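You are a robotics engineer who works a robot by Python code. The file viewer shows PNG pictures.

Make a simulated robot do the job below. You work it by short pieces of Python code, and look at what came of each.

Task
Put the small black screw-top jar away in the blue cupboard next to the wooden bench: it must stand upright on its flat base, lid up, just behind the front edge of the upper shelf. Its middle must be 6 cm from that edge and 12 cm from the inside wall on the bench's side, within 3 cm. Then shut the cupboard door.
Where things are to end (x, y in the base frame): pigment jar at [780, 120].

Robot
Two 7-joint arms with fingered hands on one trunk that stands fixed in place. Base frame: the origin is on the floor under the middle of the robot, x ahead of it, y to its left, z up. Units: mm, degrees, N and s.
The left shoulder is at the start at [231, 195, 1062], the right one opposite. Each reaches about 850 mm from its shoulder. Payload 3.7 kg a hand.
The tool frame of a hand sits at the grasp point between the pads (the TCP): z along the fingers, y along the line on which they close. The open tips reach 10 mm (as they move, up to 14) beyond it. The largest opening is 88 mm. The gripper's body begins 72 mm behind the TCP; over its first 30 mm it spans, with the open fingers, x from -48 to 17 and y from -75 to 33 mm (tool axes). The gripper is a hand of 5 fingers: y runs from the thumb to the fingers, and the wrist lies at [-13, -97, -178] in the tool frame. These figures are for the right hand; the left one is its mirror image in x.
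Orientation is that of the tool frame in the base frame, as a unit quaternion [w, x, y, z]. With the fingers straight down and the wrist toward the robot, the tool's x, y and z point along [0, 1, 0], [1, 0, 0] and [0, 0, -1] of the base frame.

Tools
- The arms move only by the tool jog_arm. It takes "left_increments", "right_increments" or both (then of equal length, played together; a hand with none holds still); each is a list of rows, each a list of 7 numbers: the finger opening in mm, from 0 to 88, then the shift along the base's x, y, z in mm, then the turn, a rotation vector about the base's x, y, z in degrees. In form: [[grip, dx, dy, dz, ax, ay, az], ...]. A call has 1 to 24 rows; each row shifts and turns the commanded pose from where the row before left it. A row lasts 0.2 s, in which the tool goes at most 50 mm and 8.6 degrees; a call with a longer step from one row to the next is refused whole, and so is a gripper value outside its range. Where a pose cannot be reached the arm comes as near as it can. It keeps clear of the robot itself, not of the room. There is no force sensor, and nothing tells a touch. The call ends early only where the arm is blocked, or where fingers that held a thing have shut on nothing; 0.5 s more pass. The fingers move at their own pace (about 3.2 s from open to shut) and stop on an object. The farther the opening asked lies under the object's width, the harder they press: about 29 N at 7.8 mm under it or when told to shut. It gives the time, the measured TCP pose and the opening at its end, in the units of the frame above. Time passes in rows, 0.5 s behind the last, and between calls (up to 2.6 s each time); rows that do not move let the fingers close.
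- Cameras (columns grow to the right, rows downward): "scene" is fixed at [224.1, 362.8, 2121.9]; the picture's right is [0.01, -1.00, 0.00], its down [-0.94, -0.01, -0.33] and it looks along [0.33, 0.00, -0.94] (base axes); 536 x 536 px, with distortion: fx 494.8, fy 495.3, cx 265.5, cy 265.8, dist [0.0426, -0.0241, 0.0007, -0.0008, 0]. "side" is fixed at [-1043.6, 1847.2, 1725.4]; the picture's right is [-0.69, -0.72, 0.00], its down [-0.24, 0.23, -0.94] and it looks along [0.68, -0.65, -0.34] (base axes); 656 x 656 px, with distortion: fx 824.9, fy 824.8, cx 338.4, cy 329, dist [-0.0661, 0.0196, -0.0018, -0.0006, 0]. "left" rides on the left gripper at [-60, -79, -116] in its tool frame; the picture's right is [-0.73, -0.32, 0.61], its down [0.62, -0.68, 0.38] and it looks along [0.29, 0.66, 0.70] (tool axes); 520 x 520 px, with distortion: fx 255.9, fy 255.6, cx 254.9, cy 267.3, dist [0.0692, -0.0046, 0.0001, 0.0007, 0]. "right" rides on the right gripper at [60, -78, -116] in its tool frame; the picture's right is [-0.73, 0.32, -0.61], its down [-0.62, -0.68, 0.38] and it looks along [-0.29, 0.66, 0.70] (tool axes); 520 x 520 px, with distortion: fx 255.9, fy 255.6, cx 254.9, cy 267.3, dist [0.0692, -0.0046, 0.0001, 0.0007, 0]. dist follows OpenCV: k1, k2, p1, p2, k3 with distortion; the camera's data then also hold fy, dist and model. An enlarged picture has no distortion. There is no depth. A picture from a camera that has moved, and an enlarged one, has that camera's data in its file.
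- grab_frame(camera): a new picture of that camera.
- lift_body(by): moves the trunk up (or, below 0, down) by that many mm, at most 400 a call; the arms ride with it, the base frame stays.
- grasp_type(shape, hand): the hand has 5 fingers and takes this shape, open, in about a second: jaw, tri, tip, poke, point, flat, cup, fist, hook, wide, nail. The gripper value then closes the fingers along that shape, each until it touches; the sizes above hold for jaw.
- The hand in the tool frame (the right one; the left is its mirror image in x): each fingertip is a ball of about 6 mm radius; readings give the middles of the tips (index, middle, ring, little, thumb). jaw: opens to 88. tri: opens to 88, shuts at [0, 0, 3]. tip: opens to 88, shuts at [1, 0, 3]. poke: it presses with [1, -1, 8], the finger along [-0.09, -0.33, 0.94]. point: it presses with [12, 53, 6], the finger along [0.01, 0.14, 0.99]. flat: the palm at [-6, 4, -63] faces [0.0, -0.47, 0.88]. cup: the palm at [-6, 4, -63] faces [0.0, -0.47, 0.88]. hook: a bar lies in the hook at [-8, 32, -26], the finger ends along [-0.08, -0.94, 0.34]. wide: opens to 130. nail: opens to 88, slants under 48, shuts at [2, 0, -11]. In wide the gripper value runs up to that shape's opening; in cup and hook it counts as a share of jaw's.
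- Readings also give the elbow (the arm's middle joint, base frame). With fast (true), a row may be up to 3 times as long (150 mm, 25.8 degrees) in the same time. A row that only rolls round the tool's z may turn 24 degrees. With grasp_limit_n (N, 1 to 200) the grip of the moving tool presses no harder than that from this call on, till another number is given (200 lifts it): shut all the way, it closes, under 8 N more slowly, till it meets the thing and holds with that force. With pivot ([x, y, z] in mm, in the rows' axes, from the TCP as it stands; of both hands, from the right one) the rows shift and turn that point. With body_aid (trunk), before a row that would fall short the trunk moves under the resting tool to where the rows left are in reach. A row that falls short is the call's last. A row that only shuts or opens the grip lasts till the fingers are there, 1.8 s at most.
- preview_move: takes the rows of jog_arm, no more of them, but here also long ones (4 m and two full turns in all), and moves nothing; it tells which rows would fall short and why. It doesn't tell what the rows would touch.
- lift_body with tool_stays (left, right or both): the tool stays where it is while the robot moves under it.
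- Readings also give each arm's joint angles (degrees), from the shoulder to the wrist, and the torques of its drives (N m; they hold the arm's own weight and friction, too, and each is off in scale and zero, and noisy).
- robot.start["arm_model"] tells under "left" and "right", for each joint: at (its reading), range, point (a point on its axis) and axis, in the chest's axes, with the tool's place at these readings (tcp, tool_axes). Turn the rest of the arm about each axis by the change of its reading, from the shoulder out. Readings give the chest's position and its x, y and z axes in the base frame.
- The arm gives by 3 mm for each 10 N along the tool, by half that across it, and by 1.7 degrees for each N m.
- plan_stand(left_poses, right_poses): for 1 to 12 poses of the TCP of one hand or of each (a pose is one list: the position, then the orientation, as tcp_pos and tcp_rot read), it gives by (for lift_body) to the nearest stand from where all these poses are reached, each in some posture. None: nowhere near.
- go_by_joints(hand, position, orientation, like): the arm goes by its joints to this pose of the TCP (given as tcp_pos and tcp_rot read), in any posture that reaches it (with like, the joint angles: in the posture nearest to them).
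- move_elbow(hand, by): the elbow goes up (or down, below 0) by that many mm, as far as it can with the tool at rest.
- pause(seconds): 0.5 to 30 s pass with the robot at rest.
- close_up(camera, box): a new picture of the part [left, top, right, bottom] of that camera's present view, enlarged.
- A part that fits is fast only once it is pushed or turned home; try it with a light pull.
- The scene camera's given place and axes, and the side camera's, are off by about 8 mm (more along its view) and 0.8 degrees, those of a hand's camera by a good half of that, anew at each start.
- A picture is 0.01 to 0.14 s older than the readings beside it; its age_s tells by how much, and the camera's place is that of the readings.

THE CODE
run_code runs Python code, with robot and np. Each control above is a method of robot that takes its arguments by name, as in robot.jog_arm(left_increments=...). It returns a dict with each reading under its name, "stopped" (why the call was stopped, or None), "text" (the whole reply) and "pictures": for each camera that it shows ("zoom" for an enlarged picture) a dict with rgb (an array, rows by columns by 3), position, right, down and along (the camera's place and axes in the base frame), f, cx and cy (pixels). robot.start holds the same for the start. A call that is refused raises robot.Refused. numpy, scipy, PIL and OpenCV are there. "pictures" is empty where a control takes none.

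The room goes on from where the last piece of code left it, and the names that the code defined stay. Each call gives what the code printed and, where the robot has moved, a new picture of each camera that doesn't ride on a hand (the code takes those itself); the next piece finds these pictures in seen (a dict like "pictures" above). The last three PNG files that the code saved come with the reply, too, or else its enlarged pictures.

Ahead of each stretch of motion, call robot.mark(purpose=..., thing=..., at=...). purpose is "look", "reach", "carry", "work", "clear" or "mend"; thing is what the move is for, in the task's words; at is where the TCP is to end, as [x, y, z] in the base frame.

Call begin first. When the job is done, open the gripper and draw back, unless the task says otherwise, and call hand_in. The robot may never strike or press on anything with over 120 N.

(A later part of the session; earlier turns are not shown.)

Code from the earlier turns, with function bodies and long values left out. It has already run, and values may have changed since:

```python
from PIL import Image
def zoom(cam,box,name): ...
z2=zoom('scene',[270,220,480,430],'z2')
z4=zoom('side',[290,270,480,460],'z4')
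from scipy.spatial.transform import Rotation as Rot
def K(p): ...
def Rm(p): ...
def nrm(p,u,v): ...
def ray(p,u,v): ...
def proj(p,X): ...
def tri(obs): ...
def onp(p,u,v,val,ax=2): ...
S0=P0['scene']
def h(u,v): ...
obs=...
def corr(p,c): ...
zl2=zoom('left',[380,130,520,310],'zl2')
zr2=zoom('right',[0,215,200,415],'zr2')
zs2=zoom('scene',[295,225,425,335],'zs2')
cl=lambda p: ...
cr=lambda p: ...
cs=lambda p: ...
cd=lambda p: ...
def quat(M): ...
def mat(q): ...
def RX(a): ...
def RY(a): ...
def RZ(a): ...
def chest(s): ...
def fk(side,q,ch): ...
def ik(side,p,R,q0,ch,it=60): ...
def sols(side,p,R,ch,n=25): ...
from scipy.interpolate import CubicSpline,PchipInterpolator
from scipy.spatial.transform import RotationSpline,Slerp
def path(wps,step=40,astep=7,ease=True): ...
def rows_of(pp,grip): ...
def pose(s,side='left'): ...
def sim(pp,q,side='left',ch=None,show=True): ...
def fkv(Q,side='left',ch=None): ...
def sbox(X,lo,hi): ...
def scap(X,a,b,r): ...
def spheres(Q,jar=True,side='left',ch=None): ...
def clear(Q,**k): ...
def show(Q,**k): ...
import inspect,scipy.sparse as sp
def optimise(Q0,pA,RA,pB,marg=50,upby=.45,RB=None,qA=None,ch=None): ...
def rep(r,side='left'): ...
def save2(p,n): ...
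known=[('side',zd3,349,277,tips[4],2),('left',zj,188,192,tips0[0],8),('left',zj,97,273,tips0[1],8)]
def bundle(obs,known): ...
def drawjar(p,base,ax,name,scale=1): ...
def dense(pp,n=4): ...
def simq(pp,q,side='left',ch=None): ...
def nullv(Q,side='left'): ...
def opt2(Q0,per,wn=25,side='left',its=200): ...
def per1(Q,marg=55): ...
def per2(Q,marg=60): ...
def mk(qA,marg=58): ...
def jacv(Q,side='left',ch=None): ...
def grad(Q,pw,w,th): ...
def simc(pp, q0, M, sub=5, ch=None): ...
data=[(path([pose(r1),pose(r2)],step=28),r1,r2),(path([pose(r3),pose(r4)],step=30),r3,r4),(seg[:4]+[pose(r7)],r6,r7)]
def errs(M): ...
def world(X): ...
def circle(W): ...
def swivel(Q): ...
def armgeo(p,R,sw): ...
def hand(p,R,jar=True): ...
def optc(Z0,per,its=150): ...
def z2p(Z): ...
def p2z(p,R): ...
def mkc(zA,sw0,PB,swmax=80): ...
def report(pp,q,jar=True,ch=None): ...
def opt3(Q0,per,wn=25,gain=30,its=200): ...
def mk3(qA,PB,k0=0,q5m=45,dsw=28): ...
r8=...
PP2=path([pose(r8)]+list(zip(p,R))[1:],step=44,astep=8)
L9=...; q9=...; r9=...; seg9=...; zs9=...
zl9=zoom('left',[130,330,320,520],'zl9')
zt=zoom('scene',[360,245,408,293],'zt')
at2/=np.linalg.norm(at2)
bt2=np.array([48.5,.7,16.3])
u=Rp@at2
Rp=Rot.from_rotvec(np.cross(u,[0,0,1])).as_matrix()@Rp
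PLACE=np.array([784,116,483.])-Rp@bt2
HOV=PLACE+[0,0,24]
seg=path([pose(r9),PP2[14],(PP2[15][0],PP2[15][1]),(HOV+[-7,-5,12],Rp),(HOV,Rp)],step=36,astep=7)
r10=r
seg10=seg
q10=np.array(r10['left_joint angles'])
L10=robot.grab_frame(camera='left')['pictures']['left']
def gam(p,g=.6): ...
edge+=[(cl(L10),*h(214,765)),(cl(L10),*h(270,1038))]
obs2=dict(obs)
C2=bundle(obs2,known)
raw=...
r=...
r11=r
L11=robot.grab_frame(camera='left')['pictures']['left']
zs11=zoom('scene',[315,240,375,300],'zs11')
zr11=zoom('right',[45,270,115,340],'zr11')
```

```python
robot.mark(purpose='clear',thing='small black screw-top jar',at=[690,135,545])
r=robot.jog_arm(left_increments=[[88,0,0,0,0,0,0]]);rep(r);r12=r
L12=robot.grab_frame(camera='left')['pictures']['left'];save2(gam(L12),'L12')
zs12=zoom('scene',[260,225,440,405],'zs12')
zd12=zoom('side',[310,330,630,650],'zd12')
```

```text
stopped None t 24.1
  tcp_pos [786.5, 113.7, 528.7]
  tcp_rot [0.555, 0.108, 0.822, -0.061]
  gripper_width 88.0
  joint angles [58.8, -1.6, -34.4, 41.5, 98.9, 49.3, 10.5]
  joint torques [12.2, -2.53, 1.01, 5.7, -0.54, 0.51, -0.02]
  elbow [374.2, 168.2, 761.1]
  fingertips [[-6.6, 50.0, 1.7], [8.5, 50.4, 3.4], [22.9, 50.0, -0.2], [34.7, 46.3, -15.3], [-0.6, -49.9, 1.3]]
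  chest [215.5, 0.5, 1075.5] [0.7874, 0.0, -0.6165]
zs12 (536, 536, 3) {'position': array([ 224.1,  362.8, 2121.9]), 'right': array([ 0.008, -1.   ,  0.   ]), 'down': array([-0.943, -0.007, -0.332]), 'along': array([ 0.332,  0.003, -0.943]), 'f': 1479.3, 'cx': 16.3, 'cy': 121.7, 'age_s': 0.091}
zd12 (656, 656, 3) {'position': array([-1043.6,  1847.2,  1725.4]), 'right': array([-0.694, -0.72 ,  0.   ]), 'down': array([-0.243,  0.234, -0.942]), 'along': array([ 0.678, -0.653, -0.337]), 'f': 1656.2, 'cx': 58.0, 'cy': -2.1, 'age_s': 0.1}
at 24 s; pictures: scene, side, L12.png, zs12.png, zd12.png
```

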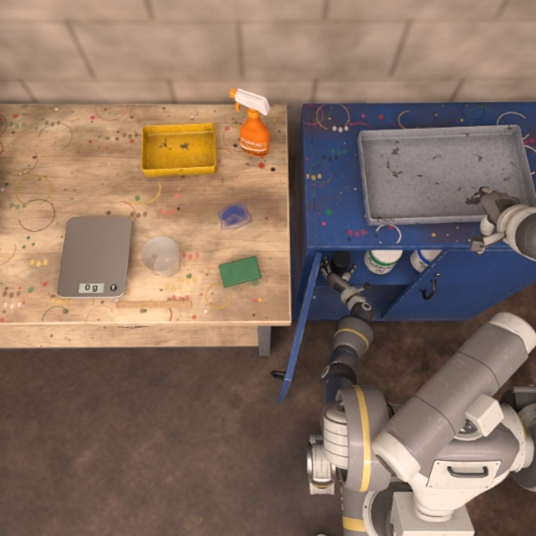

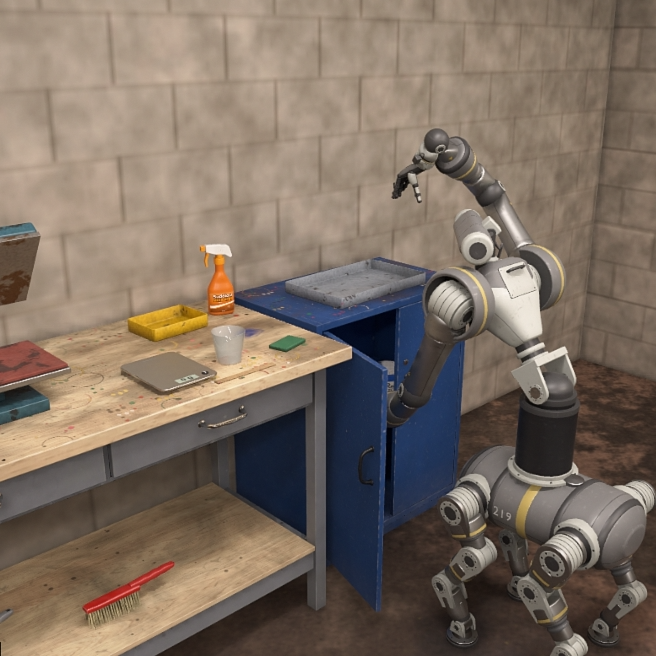

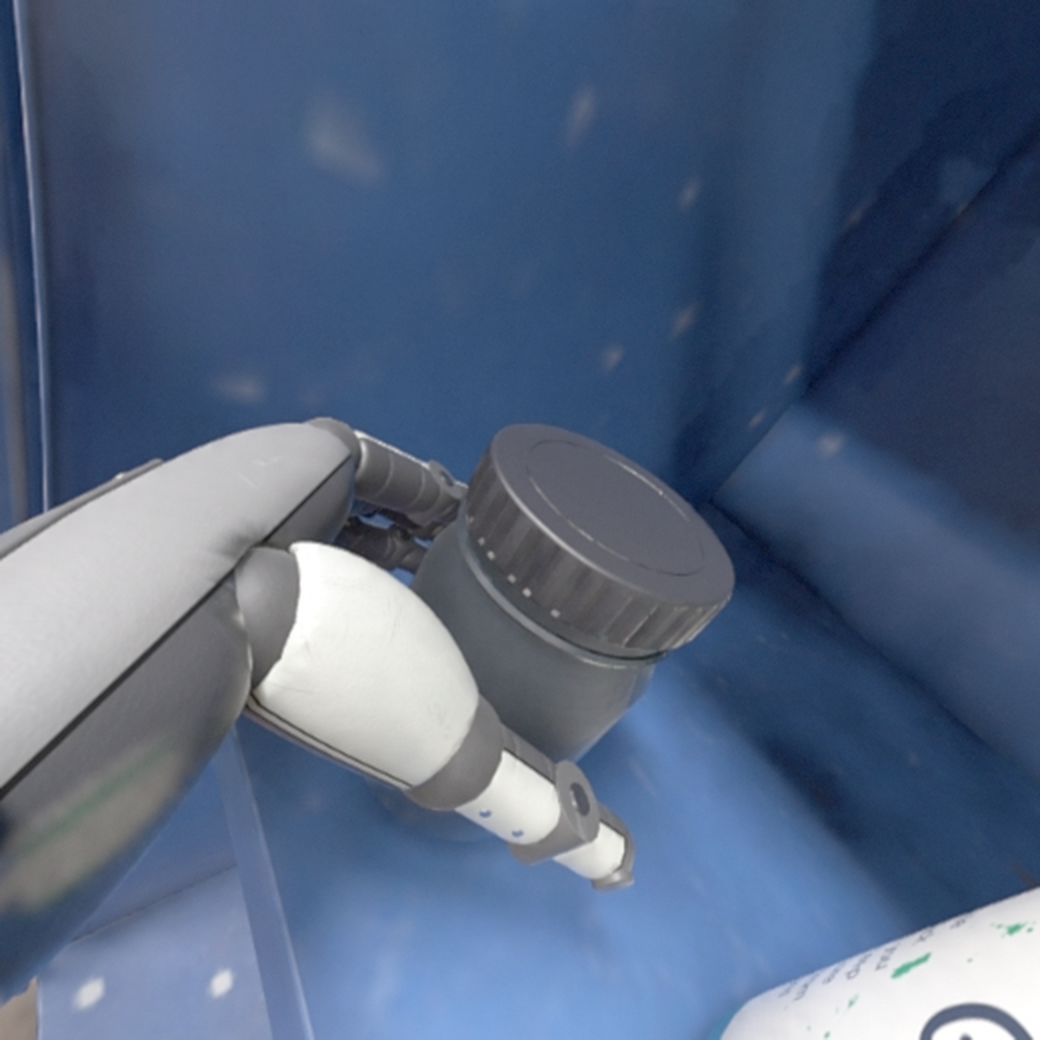

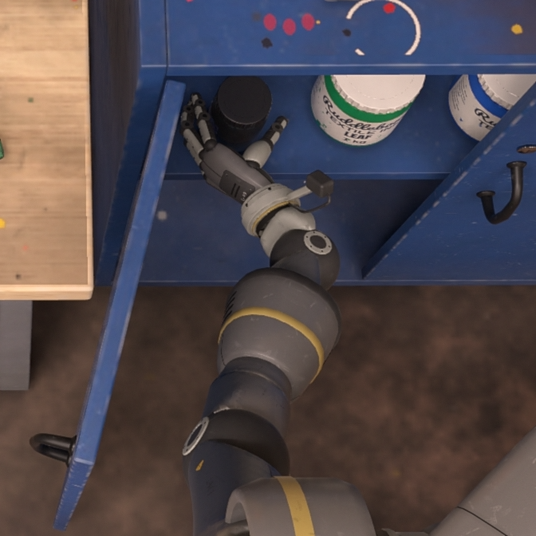

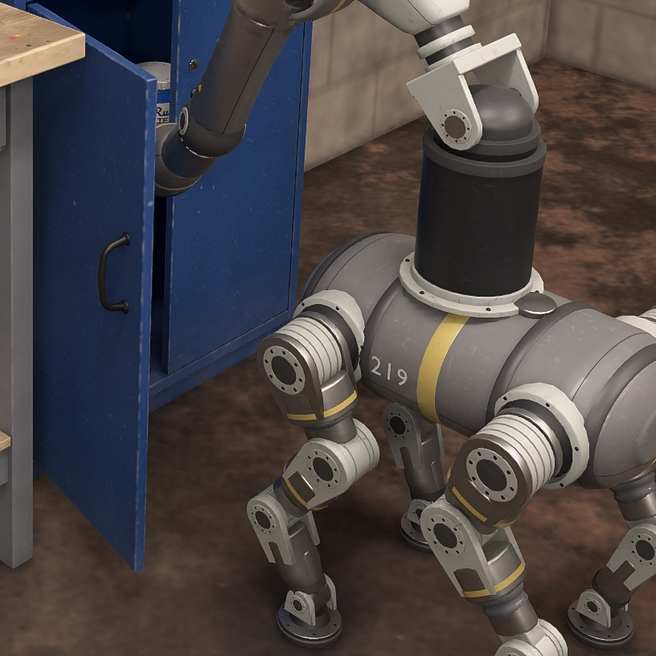

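```python
print('hip',tri([(cs(S0),309,451),(cd(zd12),285,368)]),'handle',tri([(cs(zs12),71,445),(cd(zd12),126,239)]),onp(cd(zd12),125,307,400,0))
data+=[(seg9,r8,r9),(seg10,r9,r10),(dense([pose(r10),pose(r11)],5),r10,r11)]
M=np.array([[g,pw,w,th] for pw in(1,2,3,4,5) for w in(-3,-2,-1,0,1) for th in(0,.3,.5,.6) for g in np.geomspace(8,300,40)])
E=errs(M);c=(E**2).sum(1).reshape(-1,40);best=c.argmin(1)+40*np.arange(len(c))
top=sorted(best,key=lambda i:(E[i]**2).sum())[:8]
for i in top: print(M[i],E[i].round(1))
HG=np.array([697,231,0.])
def dirs(ang):
    a=np.radians(-90-np.asarray(ang,float));z=np.zeros_like(a)
    return np.stack([np.cos(a),np.sin(a),z],-1),np.stack([np.sin(a),-np.cos(a),z],-1)   # along door, outward normal
def world2(X,ang):
    W=world(X);t,n=dirs(ang);D_=X-HG
    Xd=np.stack([(D_*t[:,None]).sum(-1),(D_*n[:,None]).sum(-1),X[...,2]],-1)
    W['door']=sbox(Xd,[0,-18,95],[345,0,873]);W['handle']=sbox(Xd,[295,0,490],[320,45,630])
    W['hip']=np.minimum(scap(X,[190,0,490],[190,200,490],65),scap(X,[-300,0,480],[230,0,480],125))
    W['jar']=scap(X,[785,116,490],[785,116,570],33)
    return W
HP=np.array([[13,-64,-134],[-60,-79,-116],[0,-25,-85],[25,-25,-85],[-3,25,-55],[30,25,-55],[-5,22,-18],[30,22,-22],[5,0,-4],[0,-35,-45]]);HR=np.array([38,25,30,30,20,20,12,12,14,14])
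print(dirs(np.array([0,105.])))
```

```text
hip (array([186.25 , 229.719, 463.856]), [9.2, 9.2]) handle (array([406.495, 313.074, 612.385]), [1.4, 1.4]) [400.    317.609 506.556]
[18.464  1.    -2.     0.3  ] [-2.  -1.9 -3.6 -6.5 -7.5  0.5  0.8]
[18.464  3.    -2.     0.   ] [ -2.   -2.2  -1.9  -5.  -10.1   1.8   2.3]
[12.732  1.    -3.     0.3  ] [-1.4 -1.4 -0.1 -6.6 -8.4  3.4  4.5]
[13.972  3.    -3.     0.   ] [-1.9 -2.  -0.4 -6.1 -8.5  4.9  5.7]
[24.401  4.    -2.     0.   ] [-4.6 -4.5 -1.6 -4.9 -8.7  3.5  4. ]
[10.572  2.    -3.     0.   ] [  1.5   1.1  -0.5  -6.2 -10.4   2.9   3.8]
[29.385  3.    -1.     0.   ] [-2.1 -2.5 -7.6 -5.7 -8.5 -1.2 -2.7]
[32.247  4.    -1.     0.   ] [ -5.5  -5.4  -3.5  -3.9 -10.    0.   -0.1]
(array([[ 0.   , -1.   ,  0.   ],
       [-0.966,  0.259,  0.   ]]), array([[-1.   , -0.   ,  0.   ],
       [ 0.259,  0.966,  0.   ]]))
at 24 s; pictures: none, as the robot has not moved
```

```python
MM=np.array([[25,3,0,0],[40,3,-2,0],[120,3,-3,0],[50,1,-2,.3]])
def opt3(Q0,per,wn=25,gain=40,its=200):
    N=len(Q0);D1=np.diff(np.eye(N),axis=0);D=np.vstack([D1,2*np.diff(np.eye(N),2,axis=0)])
    def nh(M,dq): 
        n=nullv(M);return (n*(dq+gain*grad(M,3,-2,0))).sum(1),n
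    def f(x):
        Q=x.reshape(N,7);a,b=per(Q);return np.r_[a.ravel(),(D@b).ravel(),wn*nh((Q[1:]+Q[:-1])/2,D1@Q)[0]]
    def jac(x):
        Q=x.reshape(N,7);a,b=per(Q);A=[];B=[];M=(Q[1:]+Q[:-1])/2;dq=D1@Q;h0,n=nh(M,dq);dn=np.zeros((N-1,7))
        for j in range(7):
            Q2=Q.copy();Q2[:,j]+=1e-3;a2,b2=per(Q2);A.append((a2-a)/1e-3);B.append((b2-b)/1e-3)
            M2=M.copy();M2[:,j]+=1e-2;dn[:,j]=(nh(M2,dq)[0]-h0)/1e-2
        A=np.stack(A,-1);B=np.stack(B,-1);Z=np.zeros((N-1,N*7))
        for i in range(N-1): Z[i,7*i:7*i+7]=dn[i]/2-n[i];Z[i,7*i+7:7*i+14]=dn[i]/2+n[i]
        return sp.vstack([sp.block_diag([sp.csr_matrix(z) for z in A]),sp.kron(sp.csr_matrix(D),sp.eye(b.shape[1]))@sp.block_diag(list(B)),sp.csr_matrix(wn*Z)]).tocsr()
    x=Q0.ravel().copy();lam=1;r=f(x)
    for it in range(its):
        J=jac(x);Hh=(J.T@J).toarray();g=J.T@r
        while lam<1e7:
            x2=x-np.linalg.solve(Hh+lam*np.eye(len(x)),g);r2=f(x2)
            if r2@r2<r@r:break
            lam*=4
        else: break
        done=r@r-r2@r2<1e-2;x,r=x2,r2;lam/=3
        if done:break
    return x.reshape(N,7),r@r
q12=np.array(r12['left_joint angles']);p12=np.array([787,114.5,530.]);back=-np.array([np.cos(np.radians(-14)),np.sin(np.radians(-14)),0])
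OUT=[(p12,Rp),(p12+back*8+[0,0,4],Rp),(p12+back*28+[0,0,10],Rp),(p12+back*60+[0,-2,18],Rp)]
qo=simc(OUT,q12,MM)[-1,1]
NA,NB=15,19;RAD=280;ZP=720
ANG=np.r_[np.full(NA,105.),np.linspace(105,0,NB)]
def per4(Q):
    N=len(Q);k=np.arange(N)
    X,r,p,R,pts=spheres(Q,jar=False);c=[]
    for nm,v in world2(X,ANG).items():
        m=np.full(v.shape,float(dict(shelf=20,jar=5,tub=50,trunk=35,head=40).get(nm,55)))
        if nm=='door':
            m[NA-1:,11:]=0;m[NA-1:,[11,12]]=35;m[NA-1:,17:]=-20;m[NA-4:NA-1,11:]=35;m[:,:8]=65
        c.append(np.maximum(0,m-(v-r))*1.5)
    c.append(np.maximum(0,Q-[150,70,100,125,130,85,120])*4);c.append(np.maximum(0,np.array([-40,-10,-100,20,-130,-85,-120])-Q)*4)
    c.append(np.maximum(0,22-Q[:,5])[:,None]*1.5)
    e=np.zeros((N,12));e[0,5:]=(Q[0]-qo)*50
    t,n=dirs(ANG);tg=HG+t*RAD+n*10+[0,0,ZP]
    e[NA:,:3]=(p-tg)[NA:]*2;e[NA:,3]=np.maximum(0,.85+(R[:,:,2]*n).sum(1))[NA:]*200;e[-1,4]=np.linalg.norm(R[-1,:,2]+n[-1])*40
    c.append(e)
    return np.hstack(c),np.hstack([Q*[1,1,.8,1,.7,.7,.7],p/4,R.reshape(N,9)*25])
Q=np.vstack([np.linspace(qo,[-20,15,-20,115,90,60,10],12),np.linspace([-20,15,-20,115,90,60,10],[0,45,-20,115,90,30,10],5)[1:],np.linspace([0,45,-20,115,90,30,10],[40,5,-50,100,70,30,30],NB)[1:]])
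for wn in(2,10,30): Q,c=opt3(Q,per4,wn);print(c)
Qh=Q
def show2(Q,ang):
    X,r,p,R,pts=spheres(Q,jar=False);W=world2(X,ang)
    for i in range(len(Q)):
        c=sorted((float((v[i]-r).min().round()),nm,int((v[i]-r).argmin())) for nm,v in W.items() if nm!='door')
        print(i,round(ang[i]),p2z(p[i],R[i]).round(),Q[i].round(),'el',pts[i,3].round(),'z',R[i][:,2].round(2),'door arm/cam/hand',(W['door'][i]-r)[:12].min().round(),(W['door'][i]-r)[12].round(),(W['door'][i]-r)[13:].min().round(),c[0])
show2(Qh,ANG)
```

```text
12201.289632504546
12276.401839644244
12280.178536990265
0 105 [728. 121. 548. -14.   0.   0.] [ 46.   6. -37.  67. 108.  54.  -2.] el [302. 213. 736.] z [ 0.9  -0.23 -0.38] door arm/cam/hand 56.0 136.0 36.0 (16.0, 'jar', 19)
1 105 [694. 109. 563. -16.  -5.   1.] [ 41.   9. -40.  74. 103.  57.   3.] el [273. 227. 732.] z [ 0.92 -0.26 -0.3 ] door arm/cam/hand 64.0 154.0 54.0 (49.0, 'jar', 19)
2 105 [662. 105. 580. -19.  -9.   1.] [ 37.  12. -43.  80.  98.  59.   7.] el [247. 247. 732.] z [ 0.93 -0.3  -0.22] door arm/cam/hand 66.0 163.0 64.0 (70.0, 'trunk', 0)
3 105 [630. 104. 597. -22. -13.   3.] [ 33.  17. -45.  86.  93.  59.  12.] el [223. 270. 736.] z [ 0.92 -0.36 -0.15] door arm/cam/hand 68.0 166.0 69.0 (61.0, 'hip', 9)
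4 105 [599. 106. 616. -27. -17.   4.] [ 29.  21. -46.  92.  88.  60.  16.] el [201. 294. 744.] z [ 0.9  -0.42 -0.09] door arm/cam/hand 71.0 166.0 72.0 (57.0, 'hip', 9)
5 105 [567. 107. 634. -31. -20.   6.] [ 25.  25. -47.  96.  82.  60.  20.] el [181. 318. 755.] z [ 0.87 -0.49 -0.03] door arm/cam/hand 69.0 164.0 74.0 (58.0, 'hip', 10)
6 105 [534. 109. 652. -36. -23.   8.] [ 21.  29. -48. 101.  76.  60.  24.] el [162. 340. 769.] z [ 0.84 -0.55  0.01] door arm/cam/hand 69.0 162.0 78.0 (54.0, 'hip', 10)
7 105 [500. 109. 669. -41. -25.  10.] [ 17.  33. -49. 104.  70.  62.  27.] el [145. 358. 783.] z [ 0.8  -0.6   0.06] door arm/cam/hand 77.0 162.0 83.0 (55.0, 'hip', 10)
8 105 [465. 109. 684. -45. -27.  12.] [ 13.  36. -49. 107.  64.  64.  31.] el [130. 374. 798.] z [ 0.75 -0.65  0.09] door arm/cam/hand 92.0 162.0 90.0 (59.0, 'hip', 9)
9 105 [431. 110. 698. -50. -28.  14.] [  9.  39. -50. 109.  58.  66.  34.] el [117. 389. 814.] z [ 0.71 -0.7   0.12] door arm/cam/hand 106.0 164.0 95.0 (57.0, 'hip', 10)
10 105 [400. 115. 710. -55. -29.  17.] [  6.  43. -50. 110.  52.  68.  37.] el [109. 405. 832.] z [ 0.65 -0.74  0.14] door arm/cam/hand 118.0 167.0 96.0 (55.0, 'hip', 10)
11 105 [374. 126. 720. -61. -30.  21.] [  3.  47. -50. 111.  47.  71.  39.] el [106. 422. 850.] z [ 0.6  -0.79  0.16] door arm/cam/hand 115.0 166.0 89.0 (56.0, 'hip', 10)
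12 105 [358. 149. 726. -67. -29.  26.] [  1.  52. -48. 110.  42.  74.  42.] el [112. 443. 871.] z [ 0.53 -0.83  0.15] door arm/cam/hand 100.0 155.0 68.0 (62.0, 'hip', 10)
13 105 [360. 192. 728. -74. -26.  33.] [ -0.  59. -44. 108.  40.  78.  45.] el [130. 469. 899.] z [ 0.47 -0.88  0.11] door arm/cam/hand 68.0 126.0 23.0 (78.0, 'handle', 14)
14 105 [390. 270. 729. -79. -17.  40.] [  0.  68. -38. 101.  40.  83.  49.] el [164. 498. 937.] z [ 0.42 -0.91  0.  ] door arm/cam/hand 48.0 87.0 -14.0 (47.0, 'handle', 14)
15 105 [423. 308. 724. -83.  -9.  46.] [  3.  72. -34.  95.  37.  82.  51.] el [184. 507. 951.] z [ 0.38 -0.92 -0.12] door arm/cam/hand 68.0 70.0 -5.0 (47.0, 'handle', 14)
16 99 [423. 288. 721. -87.  -5.  49.] [  5.  71. -34.  96.  32.  80.  49.] el [183. 504. 943.] z [ 0.33 -0.93 -0.16] door arm/cam/hand 87.0 78.0 5.0 (54.0, 'handle', 14)
17 93 [419. 258. 720. -90.  -3.  53.] [  7.  68. -34.  98.  26.  77.  46.] el [180. 499. 932.] z [ 0.3  -0.94 -0.17] door arm/cam/hand 96.0 85.0 3.0 (56.0, 'handle', 20)
18 88 [417. 229. 720. -92.  -2.  57.] [  8.  66. -34. 100.  22.  74.  43.] el [176. 493. 919.] z [ 0.29 -0.94 -0.18] door arm/cam/hand 105.0 92.0 1.0 (55.0, 'handle', 20)
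19 82 [419. 200. 720. -92.  -0.  61.] [ 10.  63. -34. 102.  19.  70.  40.] el [173. 485. 904.] z [ 0.29 -0.94 -0.18] door arm/cam/hand 111.0 99.0 1.0 (55.0, 'handle', 20)
20 76 [423. 172. 720. -92.   2.  64.] [ 11.  60. -35. 104.  16.  67.  37.] el [170. 474. 888.] z [ 0.31 -0.93 -0.19] door arm/cam/hand 114.0 105.0 1.0 (55.0, 'handle', 20)
21 70 [431. 145. 720. -90.   3.  68.] [ 13.  56. -35. 106.  13.  63.  34.] el [168. 462. 870.] z [ 0.34 -0.92 -0.19] door arm/cam/hand 116.0 110.0 0.0 (54.0, 'handle', 20)
22 64 [441. 118. 720. -88.   5.  71.] [ 15.  52. -36. 107.  11.  59.  30.] el [167. 447. 851.] z [ 0.38 -0.9  -0.19] door arm/cam/hand 116.0 115.0 0.0 (54.0, 'handle', 20)
23 58 [454.  93. 720. -86.   6.  75.] [ 17.  48. -36. 107.   9.  56.  27.] el [168. 429. 831.] z [ 0.43 -0.88 -0.19] door arm/cam/hand 115.0 118.0 -0.0 (54.0, 'handle', 20)
24 52 [469.  69. 720. -83.   7.  78.] [ 19.  43. -37. 106.   7.  52.  23.] el [170. 409. 812.] z [ 0.48 -0.86 -0.18] door arm/cam/hand 114.0 121.0 -1.0 (55.0, 'handle', 20)
25 47 [487.  46. 720. -79.   7.  81.] [ 21.  38. -37. 105.   5.  50.  20.] el [175. 387. 794.] z [ 0.54 -0.83 -0.17] door arm/cam/hand 112.0 122.0 -1.0 (55.0, 'handle', 20)
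26 41 [506.  26. 720. -75.   8.  84.] [ 23.  33. -38. 104.   4.  47.  16.] el [181. 363. 777.] z [ 0.59 -0.79 -0.16] door arm/cam/hand 109.0 122.0 -1.0 (55.0, 'handle', 20)
27 35 [528.   7. 720. -71.   8.  87.] [ 26.  29. -38. 102.   3.  45.  12.] el [189. 339. 763.] z [ 0.65 -0.74 -0.15] door arm/cam/hand 107.0 122.0 -1.0 (55.0, 'handle', 20)
28 29 [552.  -9. 720. -67.   8.  90.] [ 28.  24. -37.  99.   3.  44.   7.] el [199. 314. 751.] z [ 0.71 -0.69 -0.14] door arm/cam/hand 104.0 121.0 -2.0 (55.0, 'handle', 20)
29 23 [577. -22. 720. -62.   9.  92.] [ 30.  20. -37.  96.   3.  42.   2.] el [210. 291. 742.] z [ 0.76 -0.63 -0.13] door arm/cam/hand 102.0 120.0 -2.0 (56.0, 'handle', 20)
30 18 [603. -33. 720. -57.   9.  94.] [ 32.  16. -36.  93.   4.  41.  -3.] el [223. 268. 736.] z [ 0.81 -0.57 -0.12] door arm/cam/hand 100.0 120.0 -2.0 (57.0, 'handle', 20)
31 12 [631. -41. 720. -52.  10.  97.] [ 35.  12. -36.  89.   6.  39.  -9.] el [237. 246. 732.] z [ 0.86 -0.5  -0.12] door arm/cam/hand 98.0 119.0 -2.0 (58.0, 'handle', 20)
32 6 [658. -46. 720. -47.  11.  99.] [ 38.   8. -35.  86.   8.  39. -15.] el [253. 226. 730.] z [ 0.9  -0.42 -0.12] door arm/cam/hand 96.0 118.0 -2.0 (59.0, 'handle', 20)
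33 0 [686. -48. 720. -41.  12. 100.] [ 40.   5. -34.  82.  11.  38. -22.] el [268. 208. 730.] z [ 0.94 -0.33 -0.13] door arm/cam/hand 96.0 118.0 -1.0 (53.0, 'rdoor', 17)
at 24 s; pictures: none, as the robot has not moved
```

```python
NA,NB=21,18;RAD=285;ZP=730
ANG=np.r_[np.full(NA,105.),np.linspace(105,0,NB)]
t105,n105=dirs(105.)
VIA={NA-1:(297,28),NA-2:(322,46),NA-3:(358,54),NA-4:(393,36),NA-5:(412,0),NA-6:(410,-42)}
def per4(Q):
    N=len(Q);k=np.arange(N)
    X,r,p,R,pts=spheres(Q,jar=False);c=[]
    for nm,v in world2(X,ANG).items():
        m=np.full(v.shape,float(dict(shelf=20,jar=5,tub=50,trunk=35,head=40).get(nm,55)))
        if nm=='door':
            m[NA-3:,11:]=0;m[NA-3:,[11,12]]=45;m[NA-1:,17:]=-20;m[NA-7:NA-3,11:]=45;m[:,:11]=70;m[0]=30
        c.append(np.maximum(0,m-(v-r))*1.5)
    c.append(np.maximum(0,Q-[150,68,100,125,130,85,120])*4);c.append(np.maximum(0,np.array([-40,-10,-100,20,-130,-85,-120])-Q)*4)
    c.append((np.maximum(0,Q[:,4]-45)*np.exp(-(Q[:,5]/22)**2))[:,None]*2);c.append(np.maximum(0,15-Q[:,5])[:,None]*1.5)
    e=np.zeros((N,12));e[0,5:]=(Q[0]-qo)*50
    t,n=dirs(ANG);tg=HG+t*RAD+n*10+[0,0,ZP]
    e[NA:,:3]=(p-tg)[NA:]*4;e[NA:,3]=np.maximum(0,.87+(R[:,:,2]*n).sum(1))[NA:]*200;e[-1,4]=np.linalg.norm(R[-1,:,2]+n[-1])*50
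    for i,(a,b) in VIA.items(): e[i,:2]=(p[i]-HG-t105*a-n105*b)[:2]*3
    c.append(e)
    return np.hstack(c),np.hstack([Q*[1,1,.8,1,.7,.7,.7],p/4,R.reshape(N,9)*50])
Q=np.vstack([np.linspace(qo,[-15,35,-35,115,70,60,25],15),np.linspace([-15,35,-35,115,70,60,25],[0,65,-30,100,50,60,40],8)[1:],np.linspace([0,65,-30,100,50,60,40],[40,5,-35,85,50,30,0],NB)[1:]])
for wn in(2,10,30): Q,c=opt3(Q,per4,wn);print(c)
Qh=Q;show2(Qh,ANG)
```

```text
7806.231197566932
7869.2703838626885
7873.664321147653
0 105 [728. 126. 548. -14.   0.   1.] [ 46.   6. -37.  67. 108.  54.  -2.] el [302. 215. 736.] z [ 0.9  -0.22 -0.38] door arm/cam/hand 55.0 132.0 32.0 (16.0, 'jar', 19)
1 105 [689. 113. 557. -15.  -2.   1.] [ 41.   8. -39.  74. 105.  58.  -1.] el [269. 225. 731.] z [ 0.91 -0.23 -0.34] door arm/cam/hand 68.0 154.0 54.0 (55.0, 'jar', 19)
2 105 [653. 112. 568. -16.  -4.   1.] [ 35.  11. -41.  82. 103.  60.   1.] el [238. 242. 731.] z [ 0.92 -0.25 -0.31] door arm/cam/hand 75.0 163.0 63.0 (68.0, 'trunk', 0)
3 105 [619. 118. 580. -18.  -6.   1.] [ 30.  15. -42.  88. 100.  60.   2.] el [209. 263. 736.] z [ 0.92 -0.28 -0.28] door arm/cam/hand 81.0 164.0 64.0 (58.0, 'hip', 9)
4 105 [587. 127. 593. -20.  -7.   2.] [ 25.  19. -42.  94.  97.  61.   4.] el [181. 286. 744.] z [ 0.92 -0.31 -0.25] door arm/cam/hand 83.0 160.0 61.0 (55.0, 'hip', 9)
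5 105 [554. 137. 606. -22.  -9.   3.] [ 20.  23. -42. 100.  94.  61.   7.] el [154. 307. 757.] z [ 0.91 -0.34 -0.23] door arm/cam/hand 82.0 156.0 58.0 (58.0, 'hip', 10)
6 105 [520. 147. 618. -24. -10.   4.] [ 15.  27. -41. 104.  90.  61.   9.] el [129. 327. 772.] z [ 0.9  -0.37 -0.21] door arm/cam/hand 88.0 153.0 55.0 (54.0, 'hip', 10)
7 105 [484. 154. 628. -26. -11.   5.] [  9.  30. -41. 107.  85.  62.  13.] el [105. 343. 790.] z [ 0.9  -0.4  -0.19] door arm/cam/hand 103.0 153.0 55.0 (55.0, 'hip', 10)
8 105 [448. 161. 636. -28. -12.   6.] [  4.  32. -41. 109.  79.  64.  17.] el [ 84. 358. 809.] z [ 0.89 -0.42 -0.18] door arm/cam/hand 115.0 153.0 56.0 (60.0, 'hip', 10)
9 105 [412. 168. 643. -30. -12.   7.] [ -2.  35. -41. 110.  74.  66.  20.] el [ 67. 370. 829.] z [ 0.88 -0.45 -0.17] door arm/cam/hand 123.0 157.0 57.0 (55.0, 'hip', 10)
10 105 [377. 177. 648. -32. -13.   8.] [ -6.  37. -41. 110.  68.  69.  25.] el [ 54. 382. 849.] z [ 0.87 -0.47 -0.16] door arm/cam/hand 136.0 166.0 55.0 (55.0, 'hip', 10)
11 105 [347. 190. 651. -35. -13.  10.] [-10.  40. -40. 109.  64.  72.  29.] el [ 46. 395. 868.] z [ 0.85 -0.51 -0.15] door arm/cam/hand 149.0 176.0 54.0 (54.0, 'hip', 11)
12 105 [322. 210. 652. -38. -13.  12.] [-14.  43. -39. 106.  59.  75.  34.] el [ 44. 409. 886.] z [ 0.83 -0.54 -0.14] door arm/cam/hand 158.0 183.0 57.0 (57.0, 'hip', 11)
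13 105 [303. 234. 652. -42. -13.  15.] [-16.  46. -37. 103.  56.  78.  38.] el [ 48. 424. 901.] z [ 0.8  -0.58 -0.14] door arm/cam/hand 166.0 188.0 55.0 (67.0, 'hip', 11)
14 105 [292. 263. 653. -46. -13.  17.] [-18.  50. -35. 100.  53.  81.  43.] el [ 56. 439. 915.] z [ 0.76 -0.63 -0.14] door arm/cam/hand 171.0 190.0 55.0 (85.0, 'handle', 18)
15 105 [290. 297. 656. -50. -13.  20.] [-19.  54. -32.  96.  51.  83.  48.] el [ 68. 455. 929.] z [ 0.72 -0.68 -0.14] door arm/cam/hand 175.0 189.0 57.0 (86.0, 'handle', 18)
16 105 [300. 337. 662. -55. -12.  22.] [-20.  59. -29.  92.  50.  85.  53.] el [ 87. 472. 942.] z [ 0.68 -0.72 -0.15] door arm/cam/hand 176.0 186.0 55.0 (84.0, 'handle', 19)
17 105 [327. 367. 673. -61. -12.  26.] [-19.  63. -25.  89.  48.  86.  58.] el [109. 486. 951.] z [ 0.62 -0.77 -0.14] door arm/cam/hand 166.0 171.0 50.0 (70.0, 'handle', 19)
18 105 [365. 375. 689. -66. -12.  29.] [-16.  66. -22.  89.  45.  84.  61.] el [130. 496. 955.] z [ 0.56 -0.82 -0.13] door arm/cam/hand 146.0 146.0 46.0 (55.0, 'handle', 19)
19 105 [398. 359. 705. -73. -12.  34.] [-12.  68. -21.  91.  41.  82.  62.] el [145. 500. 954.] z [ 0.48 -0.87 -0.11] door arm/cam/hand 118.0 116.0 37.0 (58.0, 'handle', 19)
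20 105 [417. 336. 720. -79. -12.  37.] [ -8.  68. -20.  93.  37.  80.  62.] el [155. 502. 951.] z [ 0.41 -0.91 -0.1 ] door arm/cam/hand 92.0 91.0 20.0 (58.0, 'handle', 14)
21 105 [424. 314. 730. -83. -12.  41.] [ -6.  68. -20.  96.  33.  78.  61.] el [159. 501. 948.] z [ 0.35 -0.93 -0.09] door arm/cam/hand 74.0 75.0 1.0 (53.0, 'handle', 14)
22 99 [417. 285. 730. -86. -11.  44.] [ -5.  66. -21.  98.  29.  76.  58.] el [152. 495. 936.] z [ 0.33 -0.94 -0.09] door arm/cam/hand 82.0 80.0 2.0 (54.0, 'handle', 14)
23 93 [413. 254. 730. -86. -11.  47.] [ -4.  62. -22. 101.  26.  74.  55.] el [143. 486. 921.] z [ 0.34 -0.94 -0.08] door arm/cam/hand 89.0 85.0 1.0 (55.0, 'handle', 14)
24 86 [412. 223. 730. -86. -11.  50.] [ -2.  58. -23. 103.  23.  71.  51.] el [133. 472. 903.] z [ 0.36 -0.93 -0.06] door arm/cam/hand 94.0 90.0 1.0 (55.0, 'handle', 14)
25 80 [414. 193. 730. -84. -11.  53.] [ -0.  54. -24. 105.  21.  68.  47.] el [123. 456. 882.] z [ 0.39 -0.92 -0.05] door arm/cam/hand 98.0 93.0 1.0 (55.0, 'handle', 14)
26 74 [420. 163. 730. -82. -11.  56.] [  2.  49. -26. 106.  19.  65.  43.] el [116. 437. 861.] z [ 0.43 -0.9  -0.03] door arm/cam/hand 101.0 96.0 1.0 (55.0, 'handle', 14)
27 68 [429. 133. 730. -80. -11.  58.] [  4.  43. -27. 107.  17.  62.  39.] el [112. 414. 839.] z [ 0.48 -0.88 -0.02] door arm/cam/hand 104.0 99.0 1.0 (55.0, 'handle', 14)
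28 62 [441. 105. 730. -77. -11.  60.] [  6.  38. -29. 107.  15.  59.  35.] el [111. 390. 818.] z [ 0.52 -0.85 -0.01] door arm/cam/hand 105.0 102.0 0.0 (55.0, 'handle', 14)
29 56 [456.  78. 730. -75. -10.  62.] [  9.  33. -31. 106.  14.  57.  31.] el [113. 365. 799.] z [ 0.57 -0.82 -0.01] door arm/cam/hand 106.0 105.0 0.0 (56.0, 'handle', 14)
30 49 [474.  53. 730. -72. -10.  64.] [ 12.  28. -32. 105.  13.  54.  27.] el [120. 339. 781.] z [ 0.62 -0.79 -0.  ] door arm/cam/hand 107.0 107.0 -0.0 (56.0, 'handle', 20)
31 43 [495.  30. 730. -69.  -9.  66.] [ 15.  23. -33. 103.  13.  52.  22.] el [130. 313. 766.] z [ 0.66 -0.75 -0.  ] door arm/cam/hand 107.0 110.0 -0.0 (56.0, 'handle', 20)
32 37 [517.  10. 730. -65.  -9.  67.] [ 18.  19. -34. 101.  14.  50.  18.] el [143. 288. 753.] z [ 0.71 -0.71 -0.01] door arm/cam/hand 107.0 113.0 -1.0 (55.0, 'handle', 20)
33 31 [542.  -8. 730. -62.  -8.  68.] [ 21.  15. -35.  98.  15.  49.  12.] el [159. 265. 743.] z [ 0.75 -0.66 -0.01] door arm/cam/hand 107.0 115.0 -1.0 (55.0, 'handle', 20)
34 25 [569. -24. 730. -58.  -7.  70.] [ 25.  11. -36.  95.  17.  48.   7.] el [177. 243. 736.] z [ 0.79 -0.61 -0.02] door arm/cam/hand 106.0 118.0 -1.0 (55.0, 'hip', 9)
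35 19 [597. -36. 730. -54.  -6.  71.] [ 28.   8. -36.  91.  20.  47.   1.] el [198. 222. 731.] z [ 0.83 -0.55 -0.03] door arm/cam/hand 106.0 120.0 -1.0 (56.0, 'handle', 20)
36 12 [626. -45. 730. -50.  -5.  72.] [ 32.   4. -36.  87.  23.  47.  -5.] el [220. 203. 728.] z [ 0.87 -0.49 -0.04] door arm/cam/hand 105.0 122.0 -2.0 (55.0, 'trunk', 0)
37 6 [656. -51. 730. -46.  -3.  72.] [ 36.   1. -36.  82.  28.  48. -12.] el [244. 186. 728.] z [ 0.91 -0.42 -0.06] door arm/cam/hand 105.0 124.0 -2.0 (53.0, 'trunk', 0)
38 0 [687. -53. 730. -41.  -2.  73.] [ 40.  -1. -37.  78.  33.  49. -19.] el [268. 172. 731.] z [ 0.94 -0.34 -0.08] door arm/cam/hand 105.0 126.0 -1.0 (50.0, 'rdoor', 19)
at 24 s; pictures: none, as the robot has not moved
```

```python
p,R,_=fkv(Qh);KN=list(zip(p,R))
def path2(wps,step,astep,ein=(),eout=(.7,.35)):
    Ps=np.array([w[0] for w in wps],float);Rs=Rot.from_matrix([w[1] for w in wps])
    d=[max(np.linalg.norm(Ps[i+1]-Ps[i])/step,np.degrees((Rs[i+1]*Rs[i].inv()).magnitude())/astep,1e-3) for i in range(len(wps)-1)]
    t=np.r_[0,np.cumsum(d)];fp=CubicSpline(t,Ps);fr=RotationSpline(t,Rs)
    v=np.r_[ein,np.ones(int(np.ceil(t[-1]-sum(ein)-sum(eout)))),eout]
    s=np.r_[0,np.cumsum(v)];s=np.clip(s/s[-1]*t[-1],0,t[-1])
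    return [(fp(x),fr(x).as_matrix()) for x in s]
segA=OUT+path2([OUT[-1]]+KN[1:NA],38,7)[1:]
print(len(segA)-1)
O=simc(segA,q12,MM)
for i in range(len(segA)):
    X,r_,pp_,RR_,pts=spheres(O[i],jar=False);W=world2(X,np.full(4,105.))
    print(i,p2z(*segA[i]).round(),O[i,1].round(),'sw',swivel(O[i]).round(),'door arm',(W['door']-r_)[:,:11].min(1).round(),'hand',(W['door']-r_)[:,11:].min().round(),min((float((v-r_).min().round()),k) for k,v in W.items() if k!='door'))
gr=[88]*4+[0]*(len(segA)-5)
print(robot.preview_move(left_increments=rows_of(segA,gr))['text'])
```

```text
24
0 [787. 114. 530. -14.   0.   1.] [ 59.  -2. -34.  42.  99.  49.  10.] sw [32. 32. 32. 32.] door arm [76. 76. 76. 76.] hand 52.0 (-43.0, 'jar')
1 [779. 116. 534. -14.   0.   1.] [ 56.   0. -35.  48. 102.  50.   7.] sw [30. 33. 41. 33.] door arm [74. 69. 56. 69.] hand 46.0 (-36.0, 'jar')
2 [760. 121. 540. -14.   0.   1.] [ 52.   3. -36.  56. 105.  52.   2.] sw [28. 34. 46. 34.] door arm [72. 59. 36. 60.] hand 35.0 (-16.0, 'jar')
3 [729. 127. 548. -14.   0.   1.] [ 46.   7. -36.  67. 108.  54.  -2.] sw [26. 35. 48. 35.] door arm [78. 54. 21. 54.] hand 30.0 (16.0, 'jar')
4 [695. 114. 555. -14.  -1.   1.] [ 42.   8. -39.  73. 106.  57.  -1.] sw [26. 37. 49. 38.] door arm [96. 66. 32. 65.] hand 51.0 (48.0, 'jar')
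5 [660. 111. 566. -16.  -3.   1.] [ 37.  11. -41.  80. 104.  60.   0.] sw [28. 40. 50. 40.] door arm [107.  73.  44.  72.] hand 62.0 (56.0, 'trunk')
6 [626. 116. 578. -17.  -5.   1.] [ 31.  14. -42.  87. 101.  61.   2.] sw [30. 42. 50. 42.] door arm [109.  79.  60.  78.] hand 64.0 (51.0, 'hip')
7 [592. 125. 591. -19.  -7.   2.] [ 26.  18. -42.  93.  98.  61.   4.] sw [32. 44. 49. 44.] door arm [103.  83.  73.  82.] hand 61.0 (46.0, 'hip')
8 [560. 135. 603. -21.  -9.   3.] [ 21.  22. -42.  99.  95.  61.   6.] sw [34. 46. 49. 45.] door arm [98. 82. 77. 82.] hand 58.0 (50.0, 'hip')
9 [526. 145. 616. -23. -10.   3.] [ 16.  26. -42. 104.  91.  61.   9.] sw [36. 47. 49. 46.] door arm [102.  86.  84.  88.] hand 55.0 (54.0, 'hip')
10 [492. 153. 626. -25. -11.   4.] [ 10.  29. -41. 107.  86.  62.  12.] sw [39. 49. 49. 47.] door arm [110. 100. 100. 102.] hand 55.0 (54.0, 'hip')
11 [457. 159. 634. -27. -12.   5.] [  5.  32. -41. 109.  81.  63.  16.] sw [41. 50. 49. 48.] door arm [126. 117. 118. 119.] hand 56.0 (58.0, 'hip')
12 [421. 166. 641. -29. -12.   7.] [ -0.  34. -41. 110.  75.  66.  19.] sw [43. 51. 49. 49.] door arm [146. 138. 140. 141.] hand 57.0 (55.0, 'hip')
13 [386. 174. 647. -31. -13.   8.] [ -5.  37. -41. 110.  70.  68.  24.] sw [46. 53. 50. 49.] door arm [167. 160. 163. 164.] hand 56.0 (54.0, 'hip')
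14 [352. 188. 650. -34. -13.  10.] [-10.  40. -40. 109.  64.  72.  28.] sw [48. 54. 50. 50.] door arm [186. 180. 184. 184.] hand 54.0 (55.0, 'hip')
15 [322. 210. 652. -38. -13.  12.] [-13.  43. -39. 106.  60.  75.  33.] sw [50. 55. 51. 51.] door arm [188. 183. 187. 187.] hand 57.0 (56.0, 'hip')
16 [301. 239. 652. -42. -13.  15.] [-16.  47. -37. 102.  56.  79.  39.] sw [52. 57. 51. 53.] door arm [189. 184. 190. 188.] hand 54.0 (70.0, 'hip')
17 [291. 274. 654. -47. -13.  18.] [-18.  52. -35.  98.  53.  82.  44.] sw [54. 58. 51. 54.] door arm [187. 184. 190. 188.] hand 56.0 (85.0, 'handle')
18 [292. 311. 658. -52. -13.  21.] [-19.  56. -32.  94.  51.  84.  50.] sw [56. 59. 51. 55.] door arm [186. 183. 190. 186.] hand 57.0 (87.0, 'handle')
19 [304. 345. 664. -56. -12.  23.] [-20.  60. -28.  91.  50.  86.  54.] sw [58. 60. 50. 57.] door arm [184. 182. 189. 184.] hand 54.0 (82.0, 'handle')
20 [331. 369. 674. -61. -12.  26.] [-19.  63. -25.  89.  48.  86.  58.] sw [59. 61. 49. 58.] door arm [181. 179. 187. 181.] hand 49.0 (68.0, 'handle')
21 [364. 375. 688. -66. -12.  29.] [-16.  66. -23.  89.  46.  85.  61.] sw [62. 63. 48. 60.] door arm [177. 176. 184. 178.] hand 46.0 (55.0, 'handle')
22 [395. 361. 704. -72. -12.  33.] [-12.  68. -21.  90.  42.  82.  62.] sw [63. 64. 48. 62.] door arm [166. 166. 166. 166.] hand 39.0 (57.0, 'handle')
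23 [411. 345. 714. -77. -12.  36.] [-10.  68. -20.  92.  38.  80.  62.] sw [64. 65. 47. 62.] door arm [145. 145. 145. 145.] hand 27.0 (62.0, 'handle')
24 [417. 336. 720. -79. -12.  37.] [ -9.  68. -20.  93.  36.  79.  62.] sw [64. 65. 46. 63.] door arm [136. 136. 136. 136.] hand 20.0 (58.0, 'handle')
every row is in reach
left fingertips at the last pose, as now bent (base frame): [[453.0, 345.0, 753.0], [461.0, 349.0, 741.0], [467.0, 356.0, 730.0], [464.0, 372.0, 720.0], [381.0, 320.0, 689.0]]
at 24 s; pictures: scene, side
```

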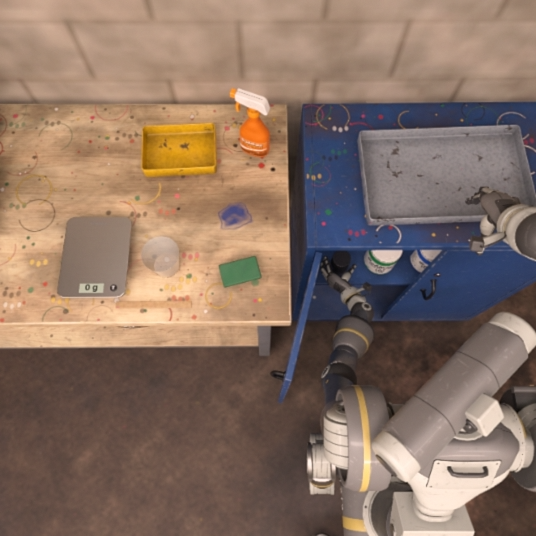

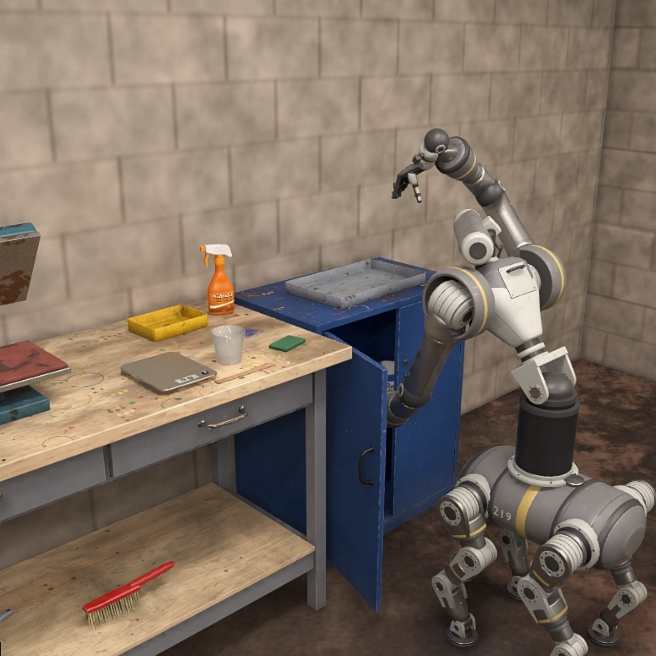

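```python
segA=OUT+path2([OUT[-1]]+KN[1:12],42,7)[1:]
gr=[88]*4+[0]*(len(segA)-5)
robot.mark(purpose='clear',thing='small black screw-top jar',at=segA[-1][0].tolist())
r=robot.jog_arm(left_increments=rows_of(segA,gr));rep(r);r13=r
q13=np.array(r13['left_joint angles']);print(segA[-1][0],swivel(q13),simc(segA,q12,MM)[-1].round())
L13=robot.grab_frame(camera='left')['pictures']['left'];save2(gam(L13,.75),'L13')
zs13=zoom('scene',[315,235,385,305],'zs13')
zr13=zoom('right',[20,255,130,365],'zr13')
```

```text
stopped None t 27.4
  tcp_pos [346.1, 189.7, 650.5]
  tcp_rot [0.643, 0.265, 0.709, -0.117]
  gripper_width 20.3
  joint angles [-6.8, 42.6, -45.6, 107.6, 66.3, 75.8, 27.9]
  joint torques [-4.3, 4.1, -0.43, 4.5, -0.55, 0.71, 0.01]
  elbow [62.8, 404.4, 865.6]
  fingertips [[-4.7, 12.7, 2.9], [9.3, 14.2, 3.6], [22.9, 15.2, 0.0], [36.0, 7.2, -10.1], [0.0, -20.2, 3.1]]
  chest [214.6, 0.5, 1076.8] [0.7898, 0.0, -0.6134]
[346.627 190.421 650.683] [58.996] [[-14.  36. -34. 109.  59.  68.  32.]
 [-11.  40. -40. 109.  63.  72.  29.]
 [-13.  37. -35. 109.  60.  68.  31.]
 [-13.  37. -35. 109.  60.  68.  31.]]
zs13 (536, 536, 3) {'position': array([ 224.1,  362.8, 2121.9]), 'right': array([ 0.008, -1.   ,  0.   ]), 'down': array([-0.943, -0.007, -0.332]), 'along': array([ 0.332,  0.003, -0.943]), 'f': 3795.8, 'cx': -379.2, 'cy': 235.7, 'age_s': 0.071}
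zr13 (520, 520, 3) {'position': array([ 517.1,   36.9, 1385.6]), 'right': array([ 0.325, -0.725,  0.607]), 'down': array([-0.681, -0.625, -0.382]), 'along': array([ 0.657, -0.289, -0.697]), 'f': 1236.0, 'cx': 1095.5, 'cy': 58.7, 'age_s': 0.096}
at 28 s; pictures: scene, side, L13.png, zs13.png, zr13.png
```

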